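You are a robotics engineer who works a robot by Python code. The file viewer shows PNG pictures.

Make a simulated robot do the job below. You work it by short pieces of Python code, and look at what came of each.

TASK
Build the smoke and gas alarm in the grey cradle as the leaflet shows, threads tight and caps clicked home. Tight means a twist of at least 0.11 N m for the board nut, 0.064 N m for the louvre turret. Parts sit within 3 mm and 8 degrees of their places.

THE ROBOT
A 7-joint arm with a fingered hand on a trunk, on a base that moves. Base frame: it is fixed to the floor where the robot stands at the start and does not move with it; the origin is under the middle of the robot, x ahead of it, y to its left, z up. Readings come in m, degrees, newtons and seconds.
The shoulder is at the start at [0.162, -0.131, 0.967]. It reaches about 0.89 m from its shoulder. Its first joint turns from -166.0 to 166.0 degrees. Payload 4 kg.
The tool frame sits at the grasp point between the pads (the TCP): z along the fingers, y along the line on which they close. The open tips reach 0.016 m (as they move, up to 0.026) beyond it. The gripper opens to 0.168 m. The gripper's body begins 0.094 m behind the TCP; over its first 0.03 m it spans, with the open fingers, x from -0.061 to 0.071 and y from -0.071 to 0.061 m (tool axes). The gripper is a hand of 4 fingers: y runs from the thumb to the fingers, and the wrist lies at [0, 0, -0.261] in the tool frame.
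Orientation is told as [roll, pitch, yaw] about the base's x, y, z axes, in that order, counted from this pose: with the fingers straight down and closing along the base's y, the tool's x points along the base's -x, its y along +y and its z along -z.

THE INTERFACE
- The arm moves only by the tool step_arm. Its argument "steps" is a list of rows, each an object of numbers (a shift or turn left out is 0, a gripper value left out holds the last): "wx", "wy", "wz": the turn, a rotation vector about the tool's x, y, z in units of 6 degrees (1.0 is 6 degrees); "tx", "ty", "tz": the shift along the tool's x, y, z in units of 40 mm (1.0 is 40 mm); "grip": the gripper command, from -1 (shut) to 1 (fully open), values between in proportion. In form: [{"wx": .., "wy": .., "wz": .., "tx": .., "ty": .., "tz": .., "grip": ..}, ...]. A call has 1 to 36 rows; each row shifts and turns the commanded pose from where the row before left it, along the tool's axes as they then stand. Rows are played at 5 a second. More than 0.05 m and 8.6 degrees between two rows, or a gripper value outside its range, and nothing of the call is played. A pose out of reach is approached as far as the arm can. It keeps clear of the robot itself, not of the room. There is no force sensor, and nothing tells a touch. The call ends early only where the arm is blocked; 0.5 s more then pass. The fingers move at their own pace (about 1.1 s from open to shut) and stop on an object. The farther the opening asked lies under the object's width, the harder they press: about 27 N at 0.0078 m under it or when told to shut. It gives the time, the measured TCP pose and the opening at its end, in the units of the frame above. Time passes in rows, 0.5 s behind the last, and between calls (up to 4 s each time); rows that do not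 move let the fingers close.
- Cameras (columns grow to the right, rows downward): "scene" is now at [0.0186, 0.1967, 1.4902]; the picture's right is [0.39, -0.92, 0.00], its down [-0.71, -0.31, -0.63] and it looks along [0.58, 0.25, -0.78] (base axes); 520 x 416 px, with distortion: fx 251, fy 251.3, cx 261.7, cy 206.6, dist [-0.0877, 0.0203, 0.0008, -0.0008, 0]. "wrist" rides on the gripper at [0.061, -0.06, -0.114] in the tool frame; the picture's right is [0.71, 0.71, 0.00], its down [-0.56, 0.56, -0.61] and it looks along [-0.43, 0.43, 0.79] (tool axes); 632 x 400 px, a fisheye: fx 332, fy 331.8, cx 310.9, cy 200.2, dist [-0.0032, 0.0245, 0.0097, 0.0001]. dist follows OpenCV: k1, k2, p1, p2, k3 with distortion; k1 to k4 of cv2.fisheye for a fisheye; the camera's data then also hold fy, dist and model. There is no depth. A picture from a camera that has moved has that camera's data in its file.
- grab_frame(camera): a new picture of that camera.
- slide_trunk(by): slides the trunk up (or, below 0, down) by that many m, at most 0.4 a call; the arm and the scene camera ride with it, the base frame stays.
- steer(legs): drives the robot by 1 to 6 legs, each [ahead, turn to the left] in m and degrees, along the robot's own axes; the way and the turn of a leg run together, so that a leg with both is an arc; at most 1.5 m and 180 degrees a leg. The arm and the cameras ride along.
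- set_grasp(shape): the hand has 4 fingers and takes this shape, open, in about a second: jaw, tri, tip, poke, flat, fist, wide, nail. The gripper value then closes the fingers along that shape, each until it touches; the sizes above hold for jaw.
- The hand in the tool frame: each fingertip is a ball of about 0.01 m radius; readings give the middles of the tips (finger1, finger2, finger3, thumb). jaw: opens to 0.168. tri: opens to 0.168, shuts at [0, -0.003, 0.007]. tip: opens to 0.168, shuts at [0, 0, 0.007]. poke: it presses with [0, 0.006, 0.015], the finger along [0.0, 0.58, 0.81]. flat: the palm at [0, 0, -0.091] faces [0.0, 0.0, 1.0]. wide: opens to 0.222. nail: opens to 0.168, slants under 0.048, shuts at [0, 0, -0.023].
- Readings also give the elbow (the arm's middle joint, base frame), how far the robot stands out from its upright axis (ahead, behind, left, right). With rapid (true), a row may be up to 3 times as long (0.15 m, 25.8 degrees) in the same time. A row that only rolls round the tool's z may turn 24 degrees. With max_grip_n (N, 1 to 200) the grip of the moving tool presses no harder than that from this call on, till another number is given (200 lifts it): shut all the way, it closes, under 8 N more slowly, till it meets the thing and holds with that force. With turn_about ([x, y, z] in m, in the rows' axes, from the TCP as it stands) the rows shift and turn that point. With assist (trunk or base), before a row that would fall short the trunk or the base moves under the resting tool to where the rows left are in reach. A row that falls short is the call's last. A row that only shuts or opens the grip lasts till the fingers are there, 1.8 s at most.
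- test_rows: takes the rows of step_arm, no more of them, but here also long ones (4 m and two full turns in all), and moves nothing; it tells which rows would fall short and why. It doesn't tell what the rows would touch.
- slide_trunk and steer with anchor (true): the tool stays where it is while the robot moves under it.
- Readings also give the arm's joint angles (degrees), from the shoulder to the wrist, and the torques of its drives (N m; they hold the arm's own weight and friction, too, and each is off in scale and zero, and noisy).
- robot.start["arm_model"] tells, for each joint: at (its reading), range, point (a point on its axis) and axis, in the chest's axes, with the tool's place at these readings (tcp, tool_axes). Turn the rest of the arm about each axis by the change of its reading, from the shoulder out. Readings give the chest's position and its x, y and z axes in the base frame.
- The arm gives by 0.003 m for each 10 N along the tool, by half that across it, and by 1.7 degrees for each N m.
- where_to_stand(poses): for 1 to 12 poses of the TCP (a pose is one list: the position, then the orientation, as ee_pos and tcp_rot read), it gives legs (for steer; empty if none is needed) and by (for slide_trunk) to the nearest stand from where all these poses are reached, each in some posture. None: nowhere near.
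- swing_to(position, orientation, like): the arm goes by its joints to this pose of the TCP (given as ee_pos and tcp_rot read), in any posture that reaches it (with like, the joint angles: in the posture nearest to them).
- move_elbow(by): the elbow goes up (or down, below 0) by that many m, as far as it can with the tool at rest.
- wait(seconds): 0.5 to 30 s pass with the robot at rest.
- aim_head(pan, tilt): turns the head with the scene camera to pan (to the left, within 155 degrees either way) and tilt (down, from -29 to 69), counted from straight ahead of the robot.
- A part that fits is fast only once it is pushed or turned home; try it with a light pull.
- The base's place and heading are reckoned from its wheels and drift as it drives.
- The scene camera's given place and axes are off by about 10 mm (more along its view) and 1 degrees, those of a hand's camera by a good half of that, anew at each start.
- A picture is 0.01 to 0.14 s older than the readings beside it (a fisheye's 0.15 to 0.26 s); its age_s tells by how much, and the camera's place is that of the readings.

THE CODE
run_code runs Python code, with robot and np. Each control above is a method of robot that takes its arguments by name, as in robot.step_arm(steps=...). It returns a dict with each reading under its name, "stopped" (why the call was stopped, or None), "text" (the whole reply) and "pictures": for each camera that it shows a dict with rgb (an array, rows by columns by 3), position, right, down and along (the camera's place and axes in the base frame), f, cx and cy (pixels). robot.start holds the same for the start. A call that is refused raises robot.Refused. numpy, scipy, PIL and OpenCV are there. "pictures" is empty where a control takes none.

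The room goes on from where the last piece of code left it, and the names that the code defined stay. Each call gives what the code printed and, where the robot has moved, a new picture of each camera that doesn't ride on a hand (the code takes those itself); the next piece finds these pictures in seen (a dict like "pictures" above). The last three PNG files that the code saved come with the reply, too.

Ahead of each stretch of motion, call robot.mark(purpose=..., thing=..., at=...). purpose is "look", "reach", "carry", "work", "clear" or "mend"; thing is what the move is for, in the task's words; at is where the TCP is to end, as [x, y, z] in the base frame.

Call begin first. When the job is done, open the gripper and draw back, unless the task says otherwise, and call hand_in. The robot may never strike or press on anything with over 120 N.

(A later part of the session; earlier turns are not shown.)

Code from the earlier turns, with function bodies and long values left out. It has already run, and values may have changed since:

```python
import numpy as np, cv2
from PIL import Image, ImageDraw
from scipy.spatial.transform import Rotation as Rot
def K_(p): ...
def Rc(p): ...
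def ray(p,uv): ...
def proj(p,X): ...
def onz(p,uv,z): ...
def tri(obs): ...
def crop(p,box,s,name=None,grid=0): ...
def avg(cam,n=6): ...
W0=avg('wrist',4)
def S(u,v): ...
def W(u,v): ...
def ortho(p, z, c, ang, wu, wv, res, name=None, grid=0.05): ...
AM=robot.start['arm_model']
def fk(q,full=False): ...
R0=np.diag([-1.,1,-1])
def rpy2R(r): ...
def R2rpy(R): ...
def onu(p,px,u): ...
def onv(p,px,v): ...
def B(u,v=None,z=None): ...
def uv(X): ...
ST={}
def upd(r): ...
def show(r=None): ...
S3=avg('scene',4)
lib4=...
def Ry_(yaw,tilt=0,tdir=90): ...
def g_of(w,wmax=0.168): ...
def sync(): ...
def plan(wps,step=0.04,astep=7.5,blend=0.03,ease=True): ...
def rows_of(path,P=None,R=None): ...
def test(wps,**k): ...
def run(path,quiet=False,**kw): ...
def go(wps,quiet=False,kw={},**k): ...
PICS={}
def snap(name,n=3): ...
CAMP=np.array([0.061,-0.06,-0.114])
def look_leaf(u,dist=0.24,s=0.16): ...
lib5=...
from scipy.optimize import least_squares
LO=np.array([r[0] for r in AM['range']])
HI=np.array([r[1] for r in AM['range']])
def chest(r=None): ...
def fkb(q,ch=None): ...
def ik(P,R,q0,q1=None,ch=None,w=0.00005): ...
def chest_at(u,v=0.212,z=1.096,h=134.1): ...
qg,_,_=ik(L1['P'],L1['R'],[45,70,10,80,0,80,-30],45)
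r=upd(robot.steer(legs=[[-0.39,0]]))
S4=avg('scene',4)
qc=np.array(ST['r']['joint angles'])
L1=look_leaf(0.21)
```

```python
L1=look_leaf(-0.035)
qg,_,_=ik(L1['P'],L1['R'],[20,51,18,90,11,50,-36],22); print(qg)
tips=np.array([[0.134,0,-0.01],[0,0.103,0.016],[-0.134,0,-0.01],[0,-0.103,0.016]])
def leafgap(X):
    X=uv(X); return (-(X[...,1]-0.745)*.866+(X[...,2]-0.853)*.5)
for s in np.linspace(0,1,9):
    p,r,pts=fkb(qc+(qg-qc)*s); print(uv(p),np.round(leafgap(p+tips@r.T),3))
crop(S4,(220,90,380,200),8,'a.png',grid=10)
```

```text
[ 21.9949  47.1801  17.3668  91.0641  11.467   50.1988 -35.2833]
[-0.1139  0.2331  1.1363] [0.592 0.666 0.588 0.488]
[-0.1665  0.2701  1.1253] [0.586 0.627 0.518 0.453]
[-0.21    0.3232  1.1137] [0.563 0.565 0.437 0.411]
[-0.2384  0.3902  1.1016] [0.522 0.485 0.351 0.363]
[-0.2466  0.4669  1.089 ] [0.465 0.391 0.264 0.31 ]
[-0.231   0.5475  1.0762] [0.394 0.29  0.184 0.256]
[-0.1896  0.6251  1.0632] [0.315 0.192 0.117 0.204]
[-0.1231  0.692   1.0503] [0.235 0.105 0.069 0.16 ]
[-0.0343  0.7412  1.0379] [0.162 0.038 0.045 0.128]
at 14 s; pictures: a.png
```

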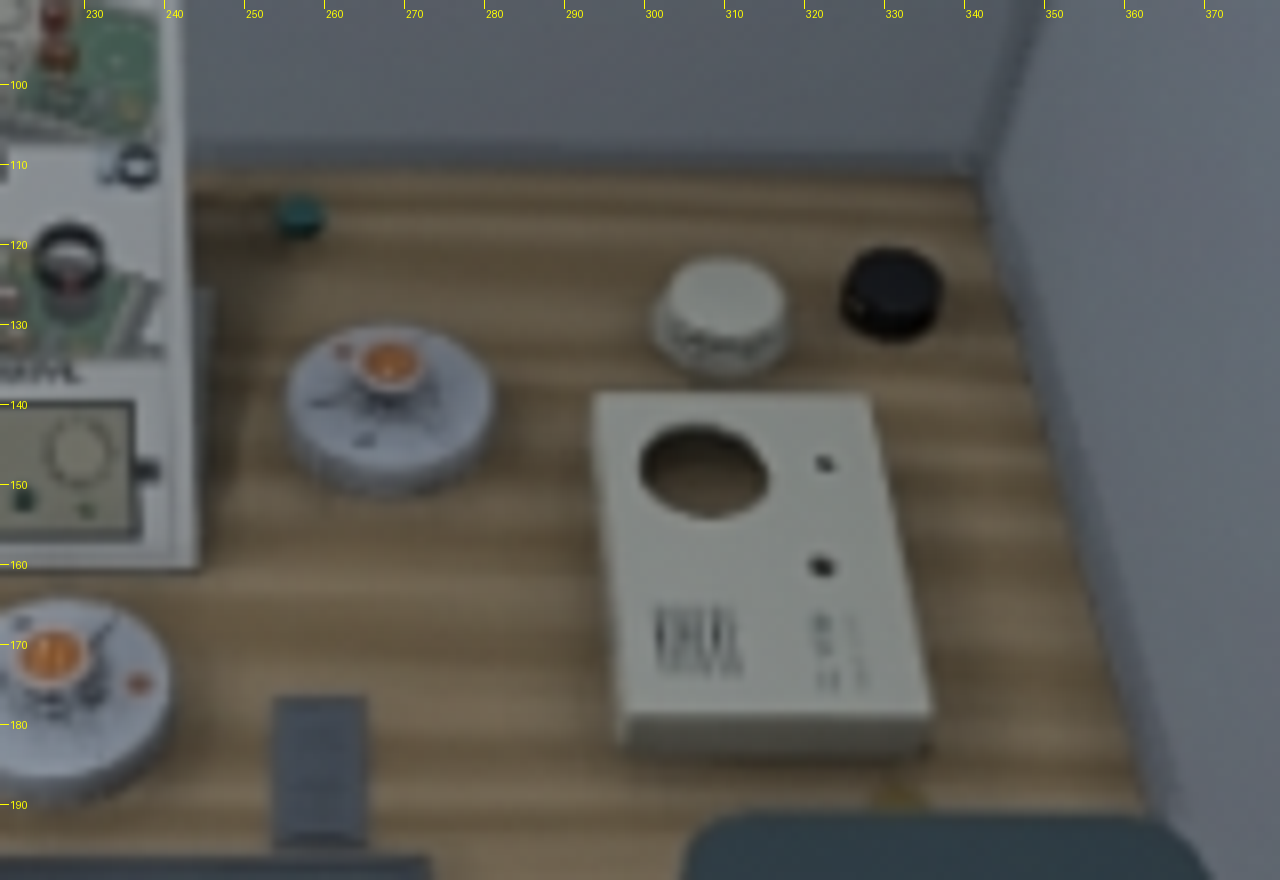

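```python
L1=look_leaf(-0.035,0.255)
qg,_,_=ik(L1['P'],L1['R'],qg,22)
robot.mark(purpose='look',thing='leaflet',at=list(L1['P']))
r=upd(robot.set_grasp(shape='tip')); print(r['fingertips'])
r=upd(robot.swing_to(position=list(L1['P']),orientation=list(R2rpy(L1['R'])),like=list(qg))); show()
ST['cP']=L1['P'].copy();ST['cR']=L1['R'].copy()
p=snap('leaf1',6)
crop(p,(0,0,632,400),2.5).rotate(180).save('a.png')
```

```text
[[0.1217, 0.0003, -0.0097], [0.0009, 0.093, 0.0075], [-0.1228, 0.0002, -0.0096], [-0.0001, -0.0929, 0.0081]]
t 18.7 uvz [-0.0339  0.728   1.0453] rot [15.7, -15.2, -2.1] w 0.1678 tip stop None
  q [22.8, 45.1, 14.5, 93.7, 12.4, 50.9, -34.8] tq [0.54, -0.31, -12.74, -6.26, 0.22, -0.36, -0.05] chestz 1.0974 base [0.299  0.2005] 134.1
at 19 s; pictures: scene, a.png
```

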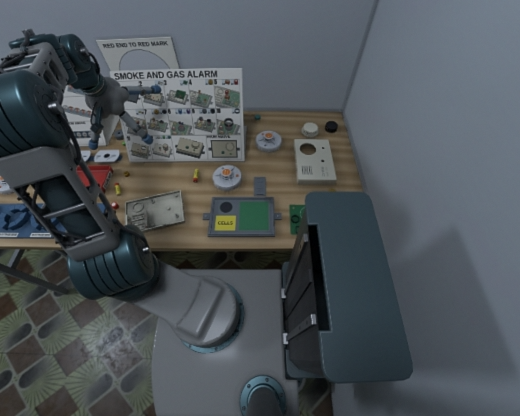

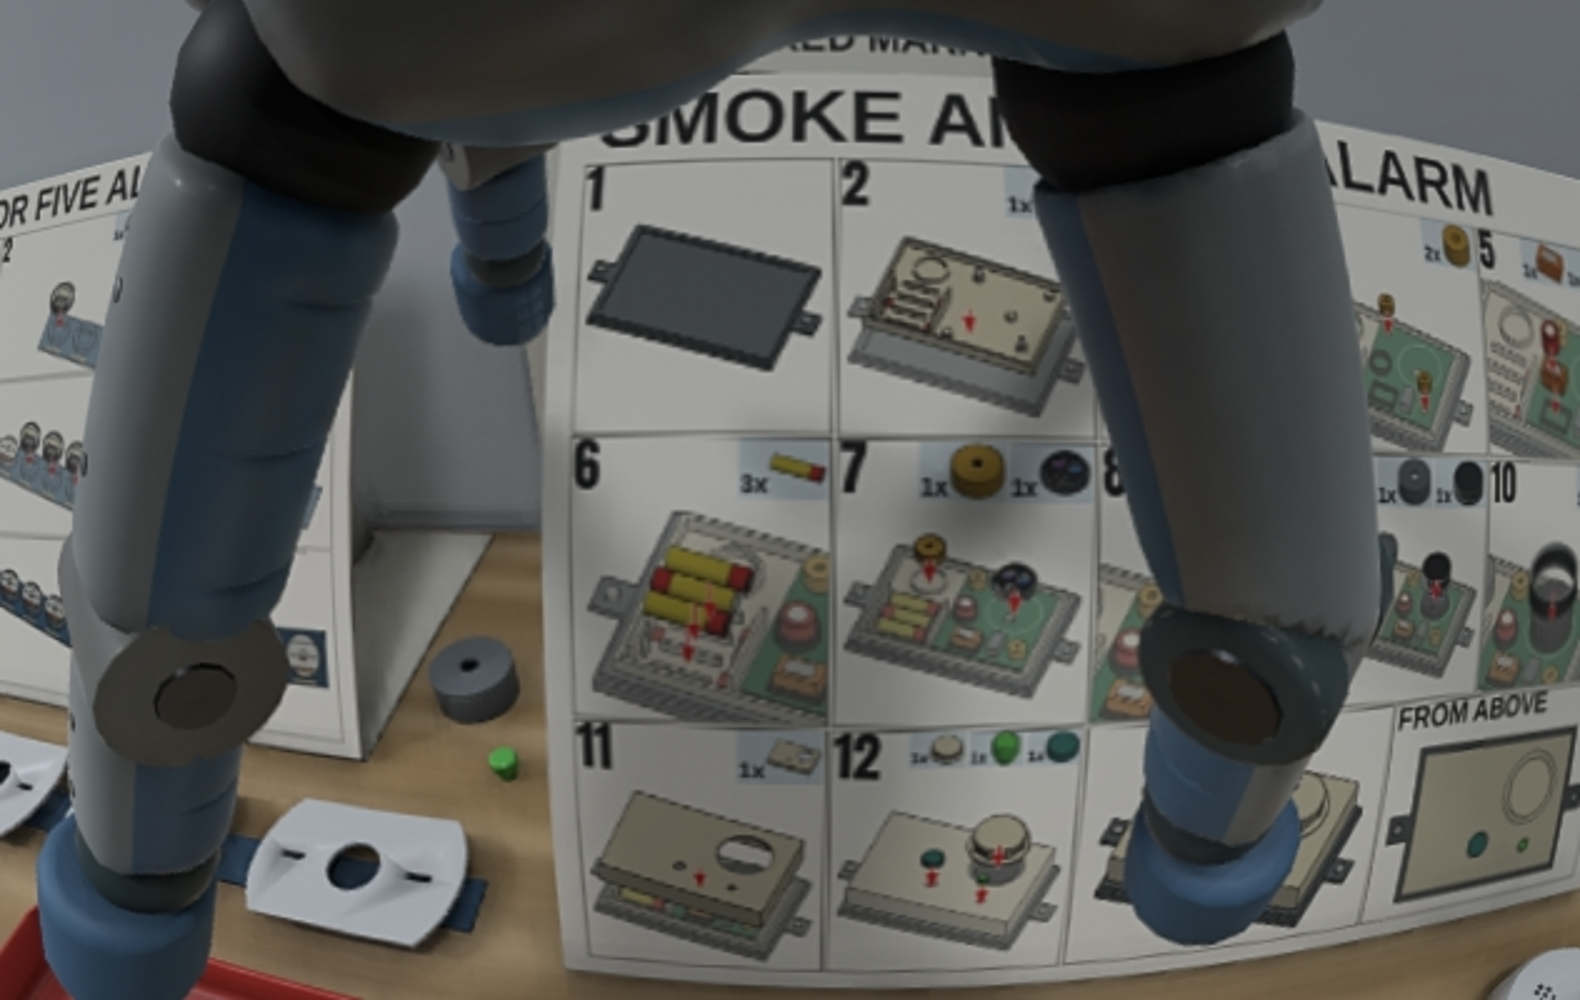

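```python
crop(p,(185,5,410,340),4.5).rotate(180).save('a.png')
L2=look_leaf(0.165,0.24)
robot.mark(purpose='look',thing='leaflet',at=list(L2['P']))
go(L2)
p=snap('leaf2',6)
crop(p,(140,5,460,340),4.5).rotate(180).save('b.png')
```

```text
t 20.7 uvz [0.1665 0.7439 1.0376] rot [15.7, -15.2, -2.1] w 0.1678 tip stop None
  q [38.5, 60.7, 6.2, 105.9, -5.2, 46.3, -50.6] tq [-0.34, -0.59, -10.92, -5.86, 0.03, -0.54, 0.02] chestz 1.0974 base [0.299  0.2005] 134.1
  err uvz mm [ 0.7  2.7 -0.3] deg [-0.28 -0.04 -0.  ]
at 21 s; pictures: scene, a.png, b.png
```

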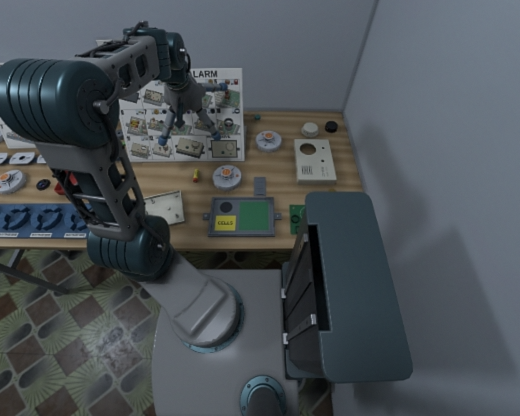

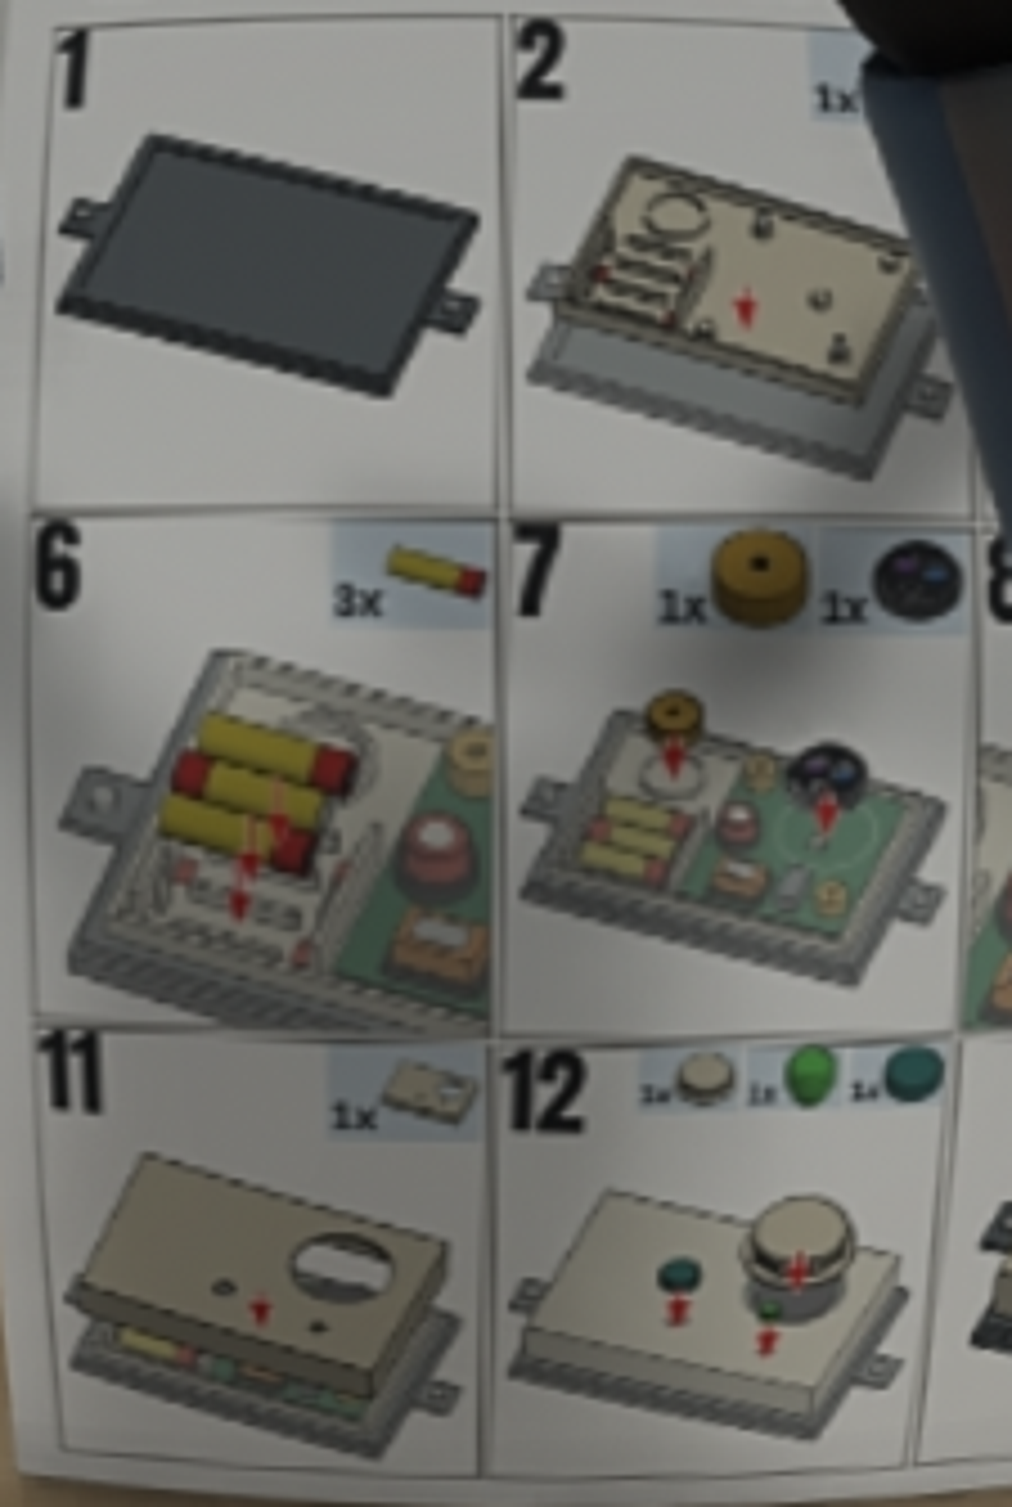

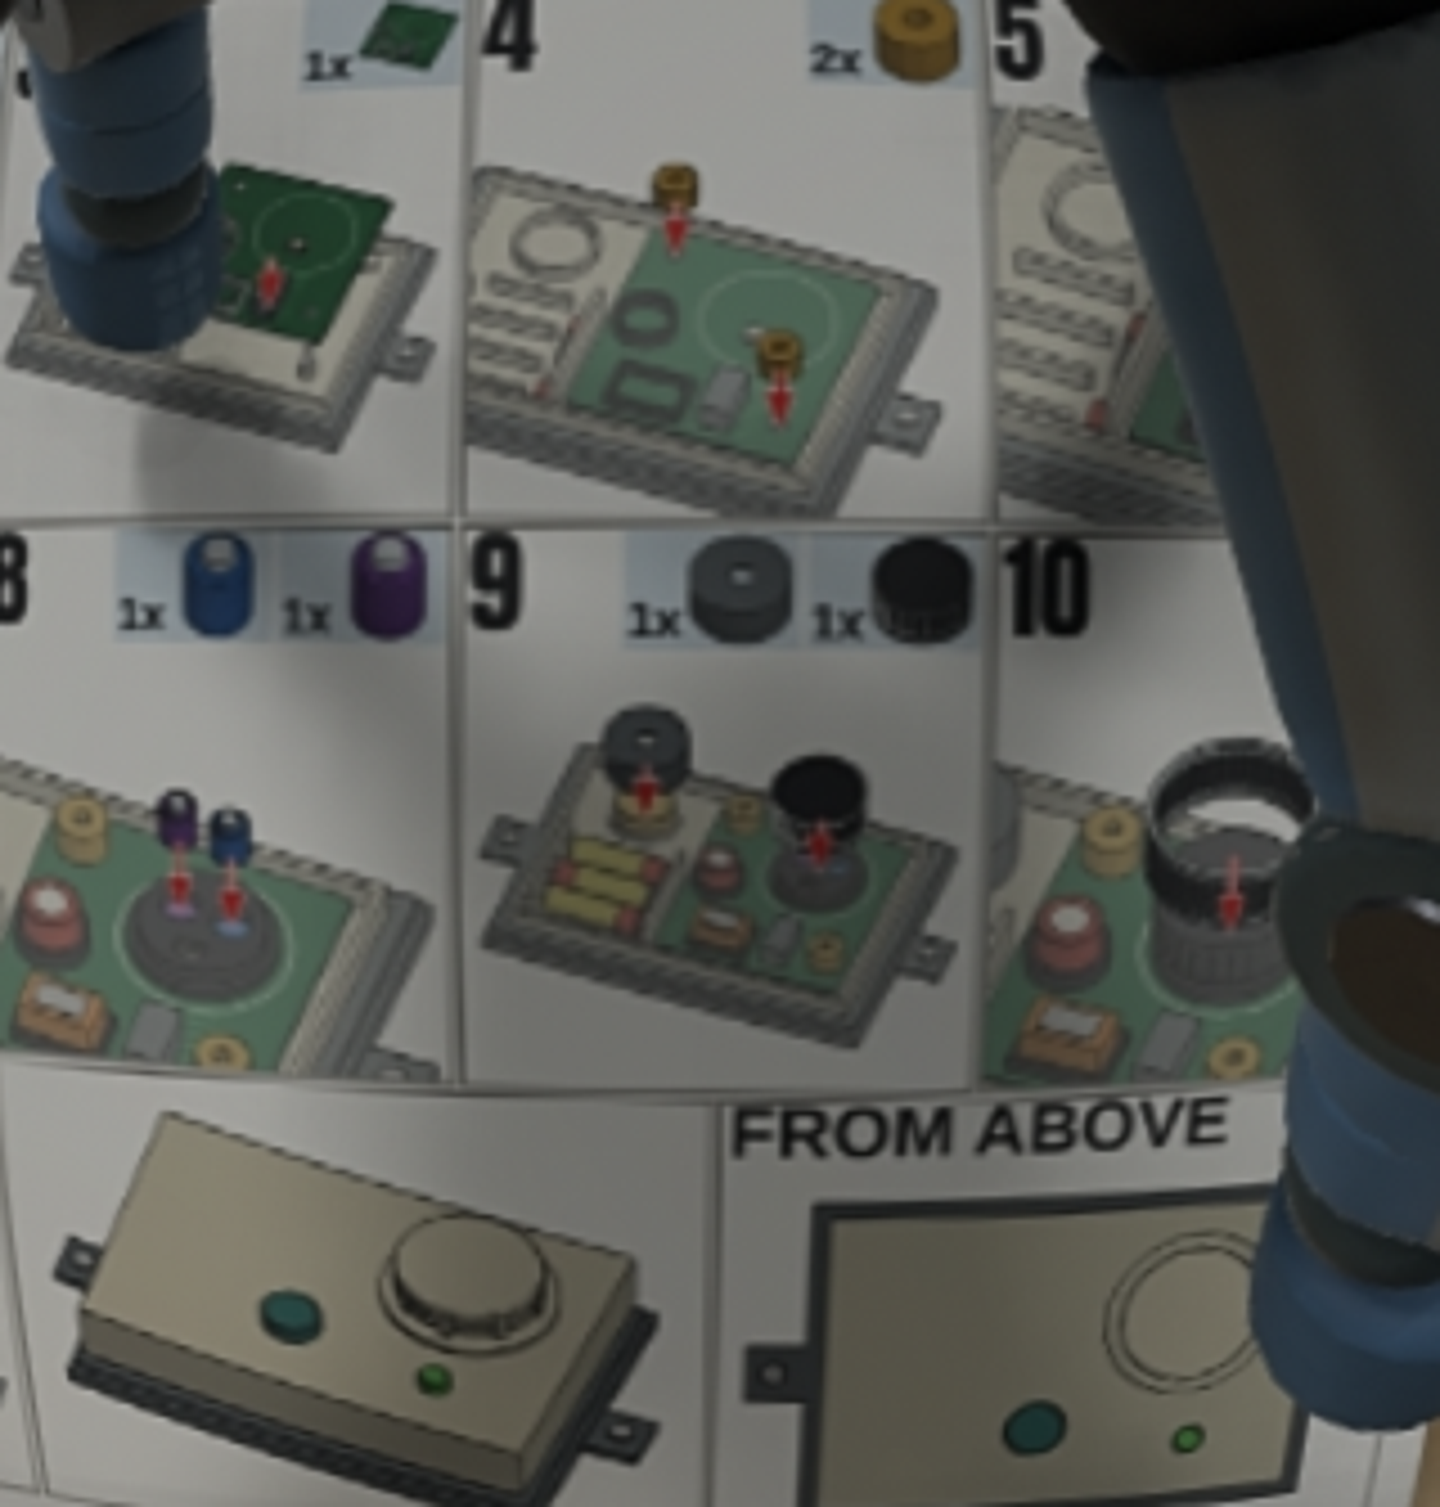

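```python
S5=avg('scene',6)
crop(S4,(120,160,300,250),8,'a.png',grid=10)
crop(S3,(230,175,320,245),12,'b.png',grid=10)
crop(PICS['leaf1'],(0,130,120,330),7).rotate(180).save('c.png')
```

```text
at 21 s; pictures: a.png, b.png, c.png
```

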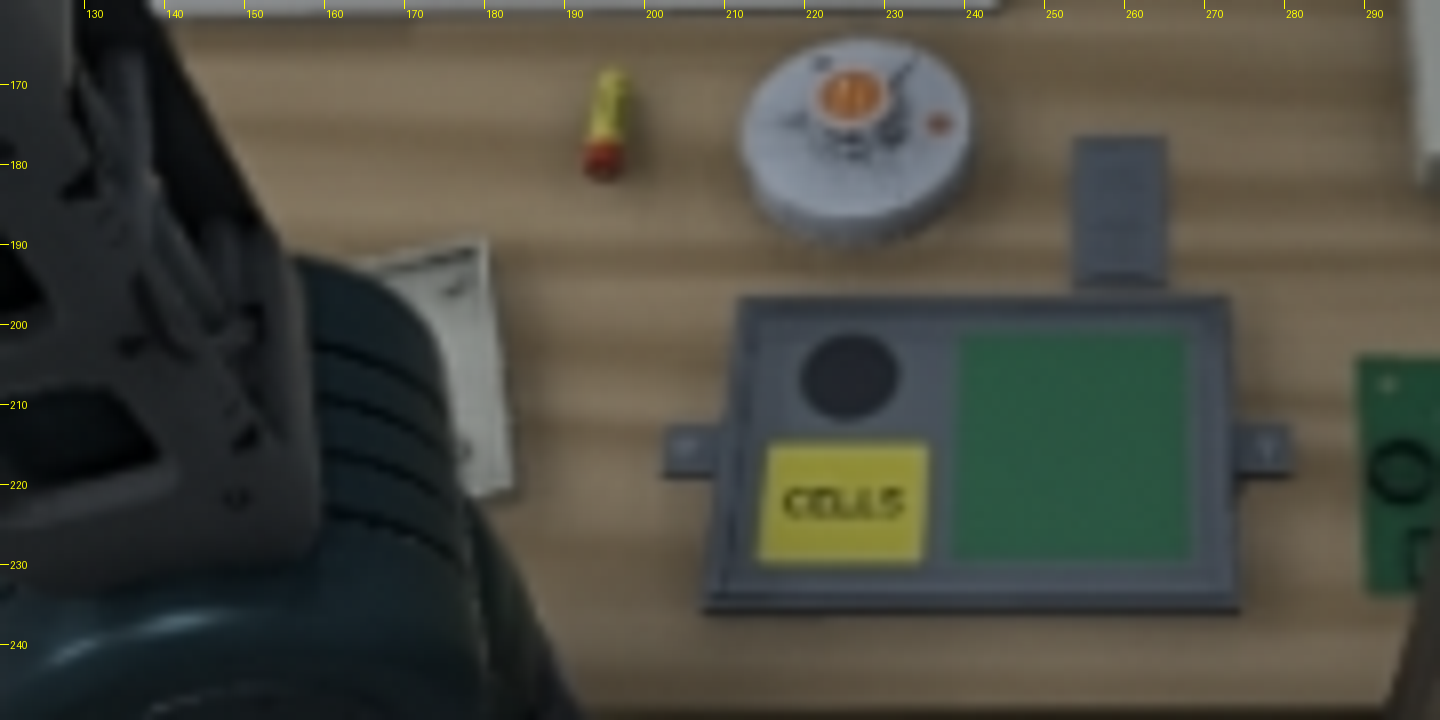

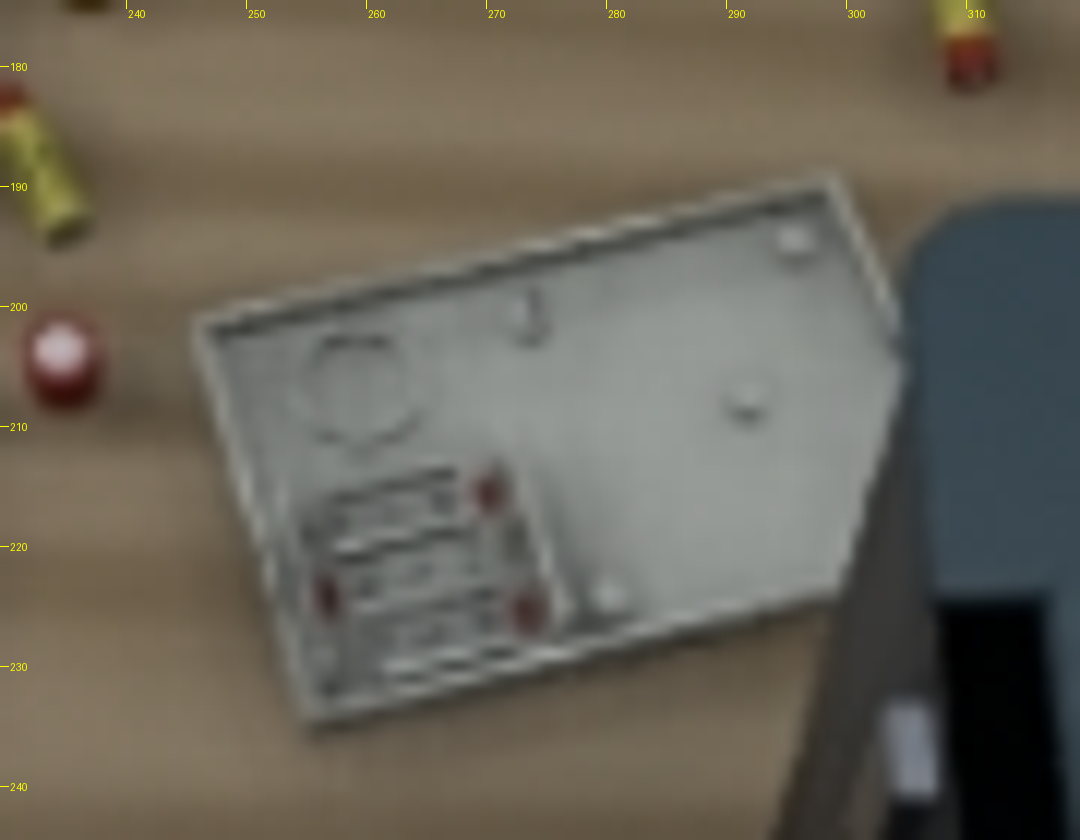

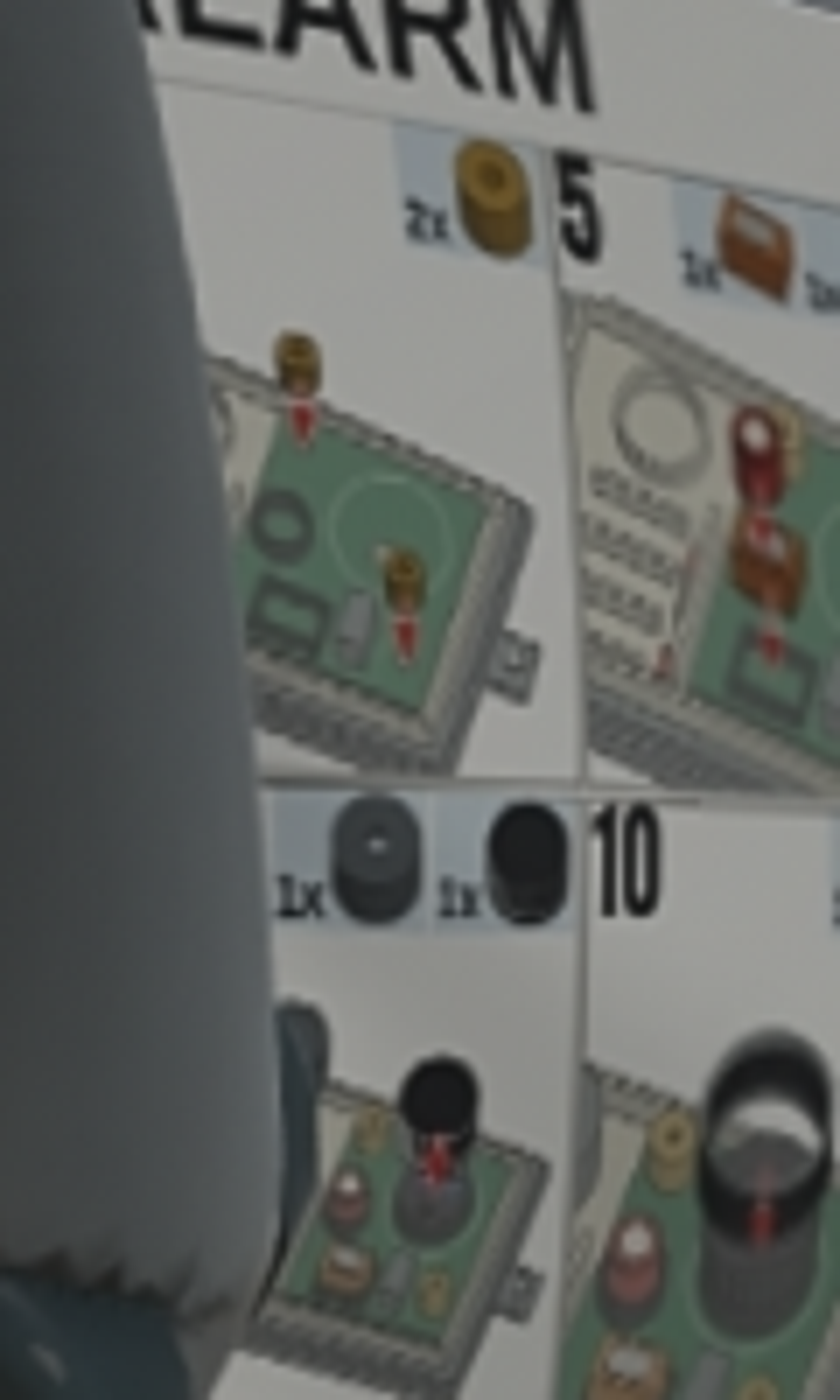

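```python
c=uv(onz(S3,[(246.3,201.3),(298.7,189.5),(255,234)],0.864)); print(c, np.linalg.norm(c[1]-c[0]),np.linalg.norm(c[2]-c[0]),np.degrees(np.arctan2(*(c[1]-c[0])[1::-1])), (c[1]+c[2])/2)
print(uv(onz(S4,[(179.7,189.8),(183.3,220.6)],0.864)))
print('cradle',uv(onz(S4,[(211.8,196.5),(273.2,196.5),(274.5,234.3),(207.3,234.3)],0.86)))
def draw(p,pts,box,s,name=None,circ=None,lines=None,grid=20,gain=1.0):
    im=crop(np.clip(p['rgb']*gain,0,255),box,s,grid=grid); d=ImageDraw.Draw(im)
    f=lambda q:((q[0]-box[0]+.5)*s,(q[1]-box[1]+.5)*s)
    for X in pts:
        x,y=f(proj(p,X)); d.line([x-5,y,x+5,y],fill=(255,0,0)); d.line([x,y-5,x,y+5],fill=(255,0,0))
    for L in (lines or []):
        q=proj(p,L); d.line([f(a) for a in q],fill=(0,255,255))
    if name: im.save(name)
    return im
def ball(p,X,r=0.01):
    d=X-p['position'];n=np.linalg.norm(d);d=d/n;a=np.cross(d,[0.3,0.2,1]);a/=np.linalg.norm(a);b=np.cross(d,a);t=np.linspace(0,2*np.pi,40)
    return X-d*r*r/n+r*np.sqrt(1-r*r/n/n)*(np.outer(np.cos(t),a)+np.outer(np.sin(t),b))
P0=np.array(robot.start['ee_pos']);Rr=rpy2R(robot.start['tcp_rot'])
T=P0+np.array(robot.start['fingertips'])@Rr.T
draw(W0,T,(0,0,632,400),2.5,'a.png',lines=[ball(W0,t) for t in T],gain=1.5)
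print(Rr.T@(W0['position']-P0),Rr.T@Rc(W0))
for k,p in PICS.items(): print(p['R'].T@(p['position']-p['P']),(p['R'].T@Rc(p)).ravel())
```

```text
[[-0.0682  0.5574  0.864 ]
 [ 0.1025  0.6006  0.864 ]
 [-0.0409  0.4427  0.864 ]] 0.17610504541240463 0.11790857679673668 14.227324241132996 [0.0308 0.5216 0.864 ]
[[0.0966 0.599  0.864 ]
 [0.1261 0.4832 0.864 ]]
cradle [[0.2047 0.573  0.86  ]
 [0.4033 0.5697 0.86  ]
 [0.4017 0.4353 0.86  ]
 [0.2033 0.4382 0.86  ]]
[ 0.0603 -0.0596 -0.1145] [[ 0.7075 -0.559  -0.4324]
 [ 0.7067  0.5597  0.4328]
 [-0.     -0.6117  0.791 ]]
[ 0.061  -0.0589 -0.1133] [ 0.705  -0.5586 -0.4371  0.7092  0.5572  0.4319  0.0023 -0.6146  0.7889]
[ 0.0607 -0.06   -0.1132] [ 0.7066 -0.5574 -0.436   0.7076  0.5577  0.434   0.0013 -0.6151  0.7884]
at 21 s; pictures: a.png
```

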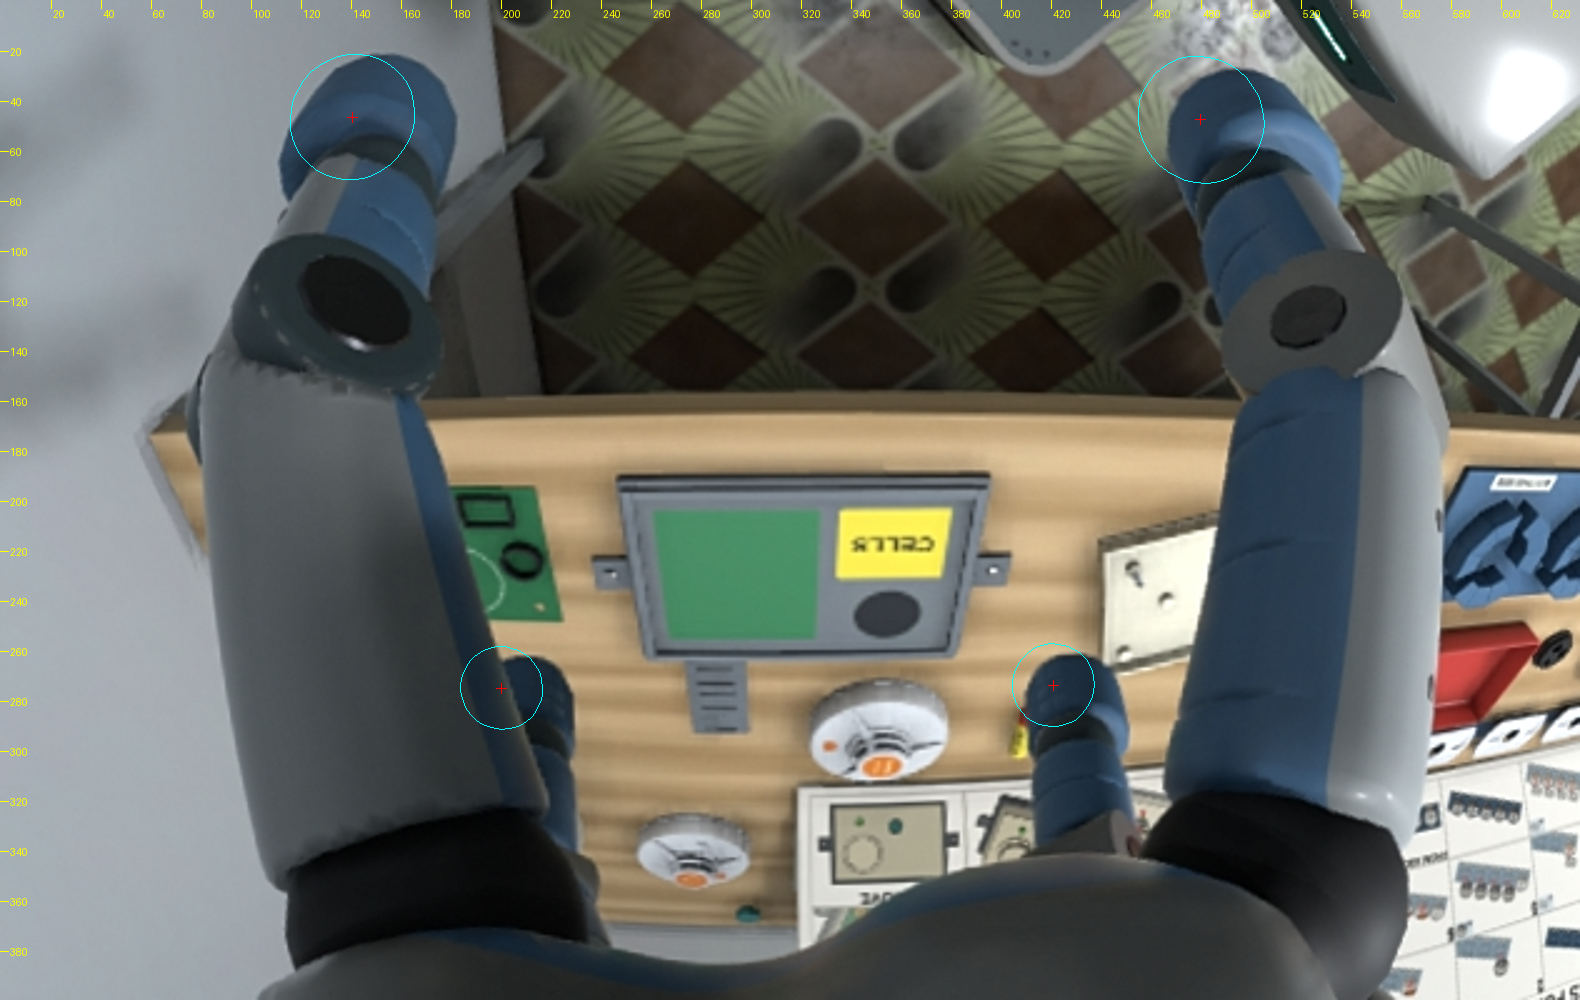

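```python
robot.mark(purpose='reach',thing='base shell',at=list(B(0.028,0.521,0.95)))
go([dict(P=B(0.19,0.62,1.03),R=Ry_(-15,8)),dict(P=B(0.235,0.47,0.985),R=Ry_(-31))])
p=snap('crad1',4); crop(p,(0,0,632,400),2.5,'a.png',grid=20)
go([dict(P=B(0.028,0.521,0.95),R=Ry_(-31))])
p=snap('shell1',4); crop(p,(0,0,632,400),2.5,'b.png',grid=20)
```

```text
t 23.2 uvz [0.2332 0.4704 0.9842] rot [0.1, 0.0, -30.8] w 0.1678 tip stop None
  q [36.9, 89.2, -21.0, 140.4, -0.1, 60.6, -51.0] tq [-0.16, -0.43, -3.33, -5.52, 0.13, 0.02, 0.02] chestz 1.0974 base [0.299  0.2005] 134.1
  err uvz mm [-1.8  0.4 -0.8] deg [0.1  0.02 0.2 ]
t 25.3 uvz [0.0266 0.5224 0.9503] rot [0.0, -0.1, -30.8] w 0.1678 tip stop None
  q [10.2, 68.7, 1.6, 126.1, 0.2, 52.3, -4.0] tq [0.47, 0.21, -8.81, -4.73, -0.06, -0.03, -0.03] chestz 1.0971 base [0.299  0.2005] 134.1
  err uvz mm [-1.4  1.4  0.3] deg [ 0.02 -0.1   0.2 ]
at 25 s; pictures: scene, a.png, b.png
```

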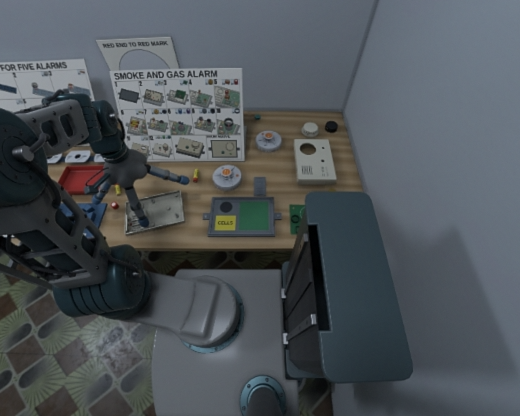

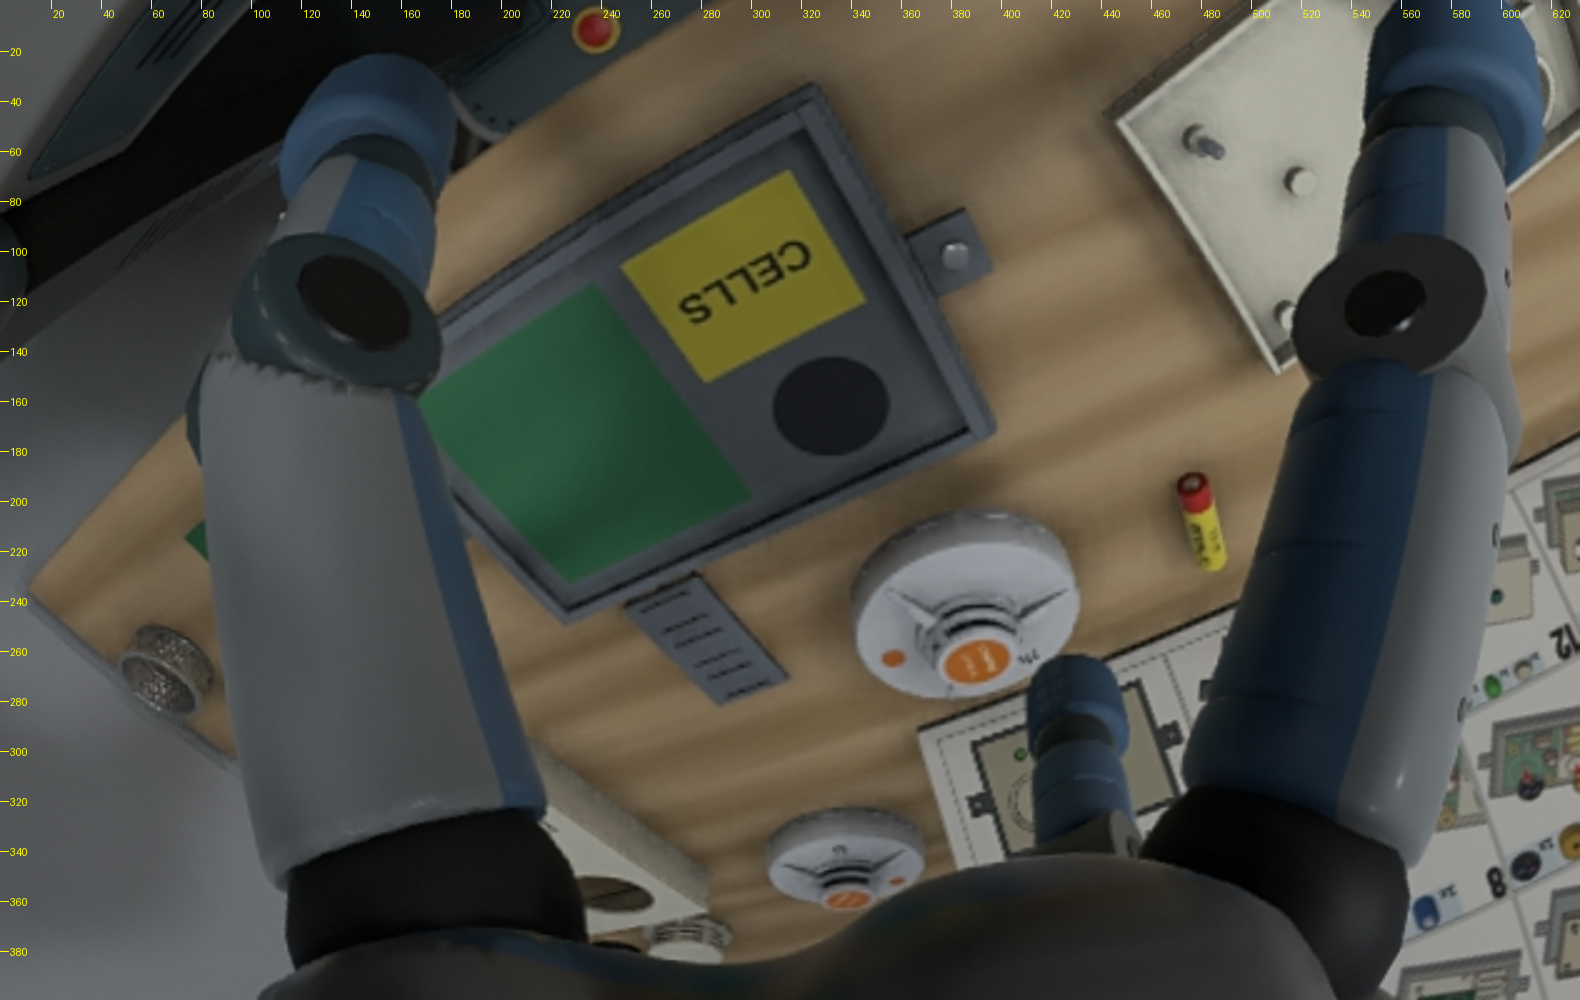

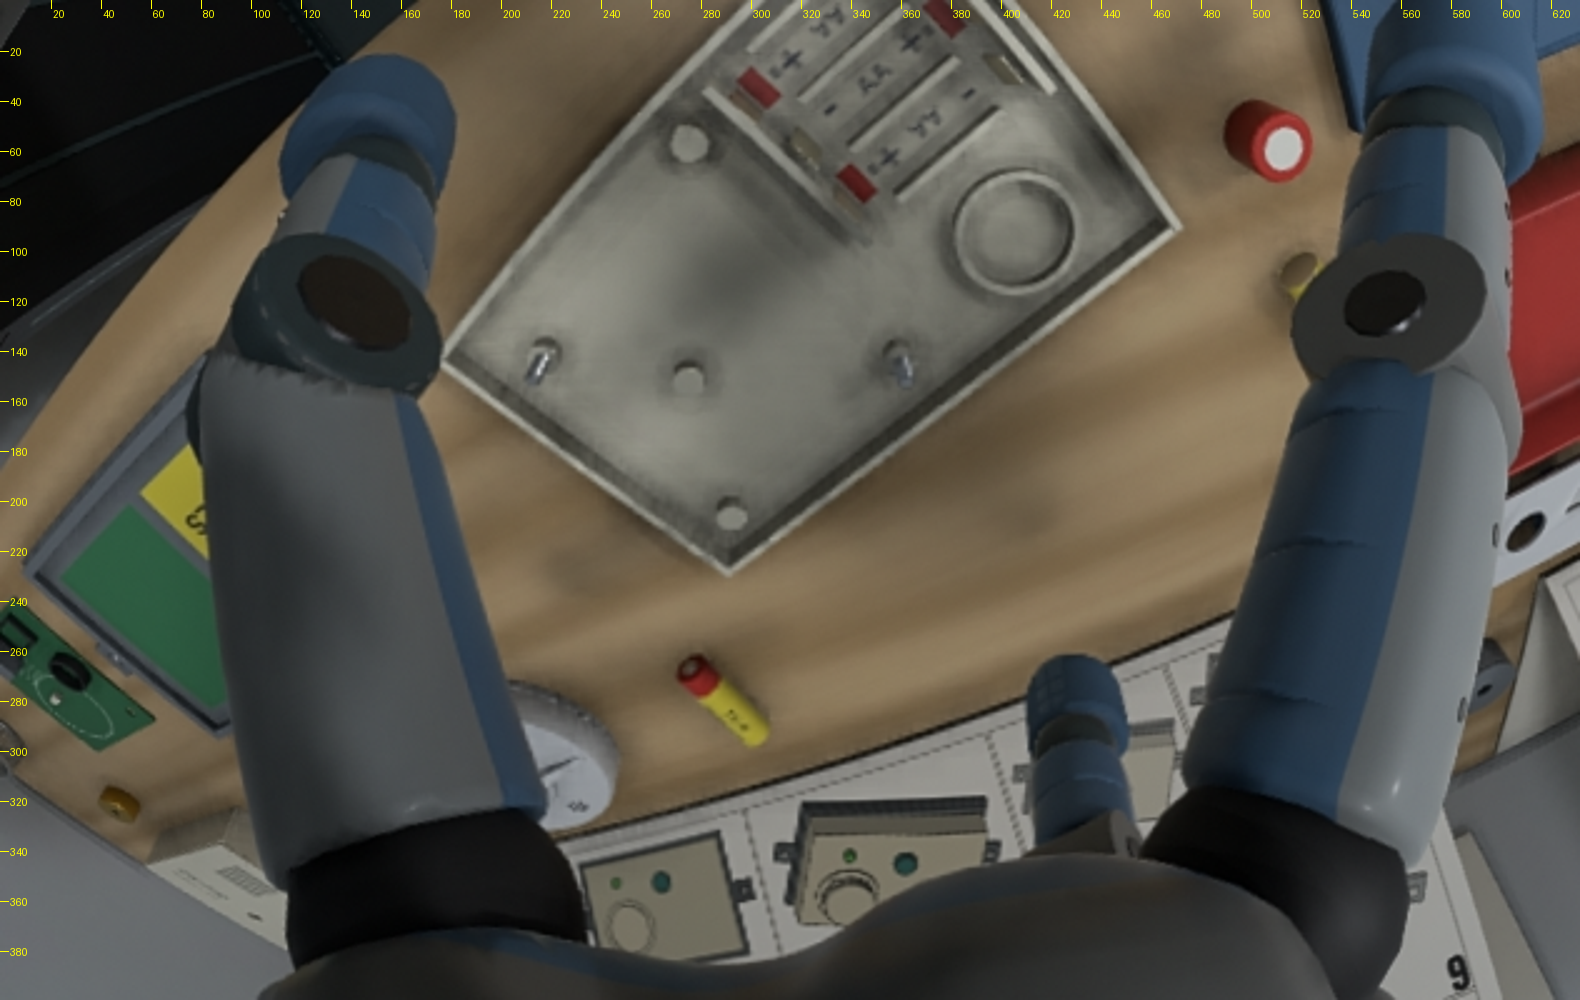

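```python
lib6=r'''
RC0=np.array([[0.7071,-0.5582,-0.4341],[0.7071,0.5582,0.4341],[0,-0.6139,0.7894]]); RC0=Rot.from_matrix(RC0).as_matrix()
TC0=np.array([0.0607,-0.0597,-0.1137])
CAL={'x':np.zeros(6)}
def toolpose(p):
    # fuse the reading and the pose that comes with the picture
    Rp=Rc(p); Rp=Rot.from_matrix(Rp).as_matrix()@RC0.T; Pp=p['position']-Rp@TC0
    R=Rot.from_matrix([Rp,p['R']]).mean().as_matrix()
    return (Pp+p['P'])/2,R
def cam_of(P,R,p,x=None):
    x=CAL['x'] if x is None else x
    Rk=R@Rot.from_rotvec(x[3:]).as_matrix()@RC0
    q=dict(p); q['position']=P+R@(TC0+x[:3]); q['right'],q['down'],q['along']=Rk.T; q['tP']=P;q['tR']=R
    return q
def cal(p,x=None,d=None):
    if isinstance(p,str): p=PICS[p]
    P,R=toolpose(p)
    d=p.get('d') if d is None else d
    if d is not None: P=P+d[:3]; R=Rot.from_rotvec(d[3:]).as_matrix()@R
    return cam_of(P,R,p,x)
def plane_img(p,O,U,V,nu,nv,res):
    uu,vv=np.meshgrid(np.arange(nu)*res,np.arange(nv)*res)
    X=O+uu[...,None]*U+vv[...,None]*V
    q=proj(p,X.reshape(-1,3)).reshape(nv,nu,2).astype(np.float32)
    out=cv2.remap(p['rgb'].astype(np.float32),q[...,0],q[...,1],cv2.INTER_CUBIC)
    return out,q
def D(x,y,s=2.5,box=(0,0)): return (x/s-.5+box[0],y/s-.5+box[1])
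'''
exec(lib6); open('lib6.py','w').write(lib6)
W0['P']=P0;W0['R']=Rr;PICS['W0']=W0
def mask_open(tip=True):
    m=np.full((400,632),255,np.uint8)
    pl=[[(270,130),(380,45),(465,90),(450,380),(555,800),(610,930),(790,950),(1020,845),(1020,650),(1135,650),(1145,850),(1480,890),(1480,1000),(240,1000),(180,400),(220,250)]]
    if tip: pl+=[[(1350,0),(1555,0),(1530,450),(1460,1000),(1130,870),(1280,330)]]
    else: pl+=[[(1160,110),(1240,60),(1350,150),(1460,400),(1420,1000),(1130,870),(1210,330)],[(480,650),(585,650),(605,940),(480,900)]]
    for a in pl: cv2.fillPoly(m,[(np.array(a)/2.5).astype(np.int32)],0)
    m[:2]=0;m[-2:]=0;m[:,:2]=0;m[:,-2:]=0
    return m
MK={k:mask_open(k!='W0') for k in PICS}
O=B(-0.13,0.745+0.5*0.31,0.853+0.866*0.31);U=B(1,0,0);V=-B(0,.5,.866)
ims={}
for k in PICS:
    im,q=plane_img(cal(k),O,U,V,450,325,0.001); m=cv2.remap(MK[k],q[...,0],q[...,1],cv2.INTER_NEAREST); ims[k]=(im,q,m)
Image.fromarray(np.clip(np.vstack([np.hstack([ims[k][0]*(ims[k][2]>0)[...,None] for k in ks]) for ks in (['leaf1','leaf2','W0'],['crad1','shell1','W0'])])*1.3,0,255).astype(np.uint8)).save('a.png')
```

```text
at 25 s; pictures: a.png
```

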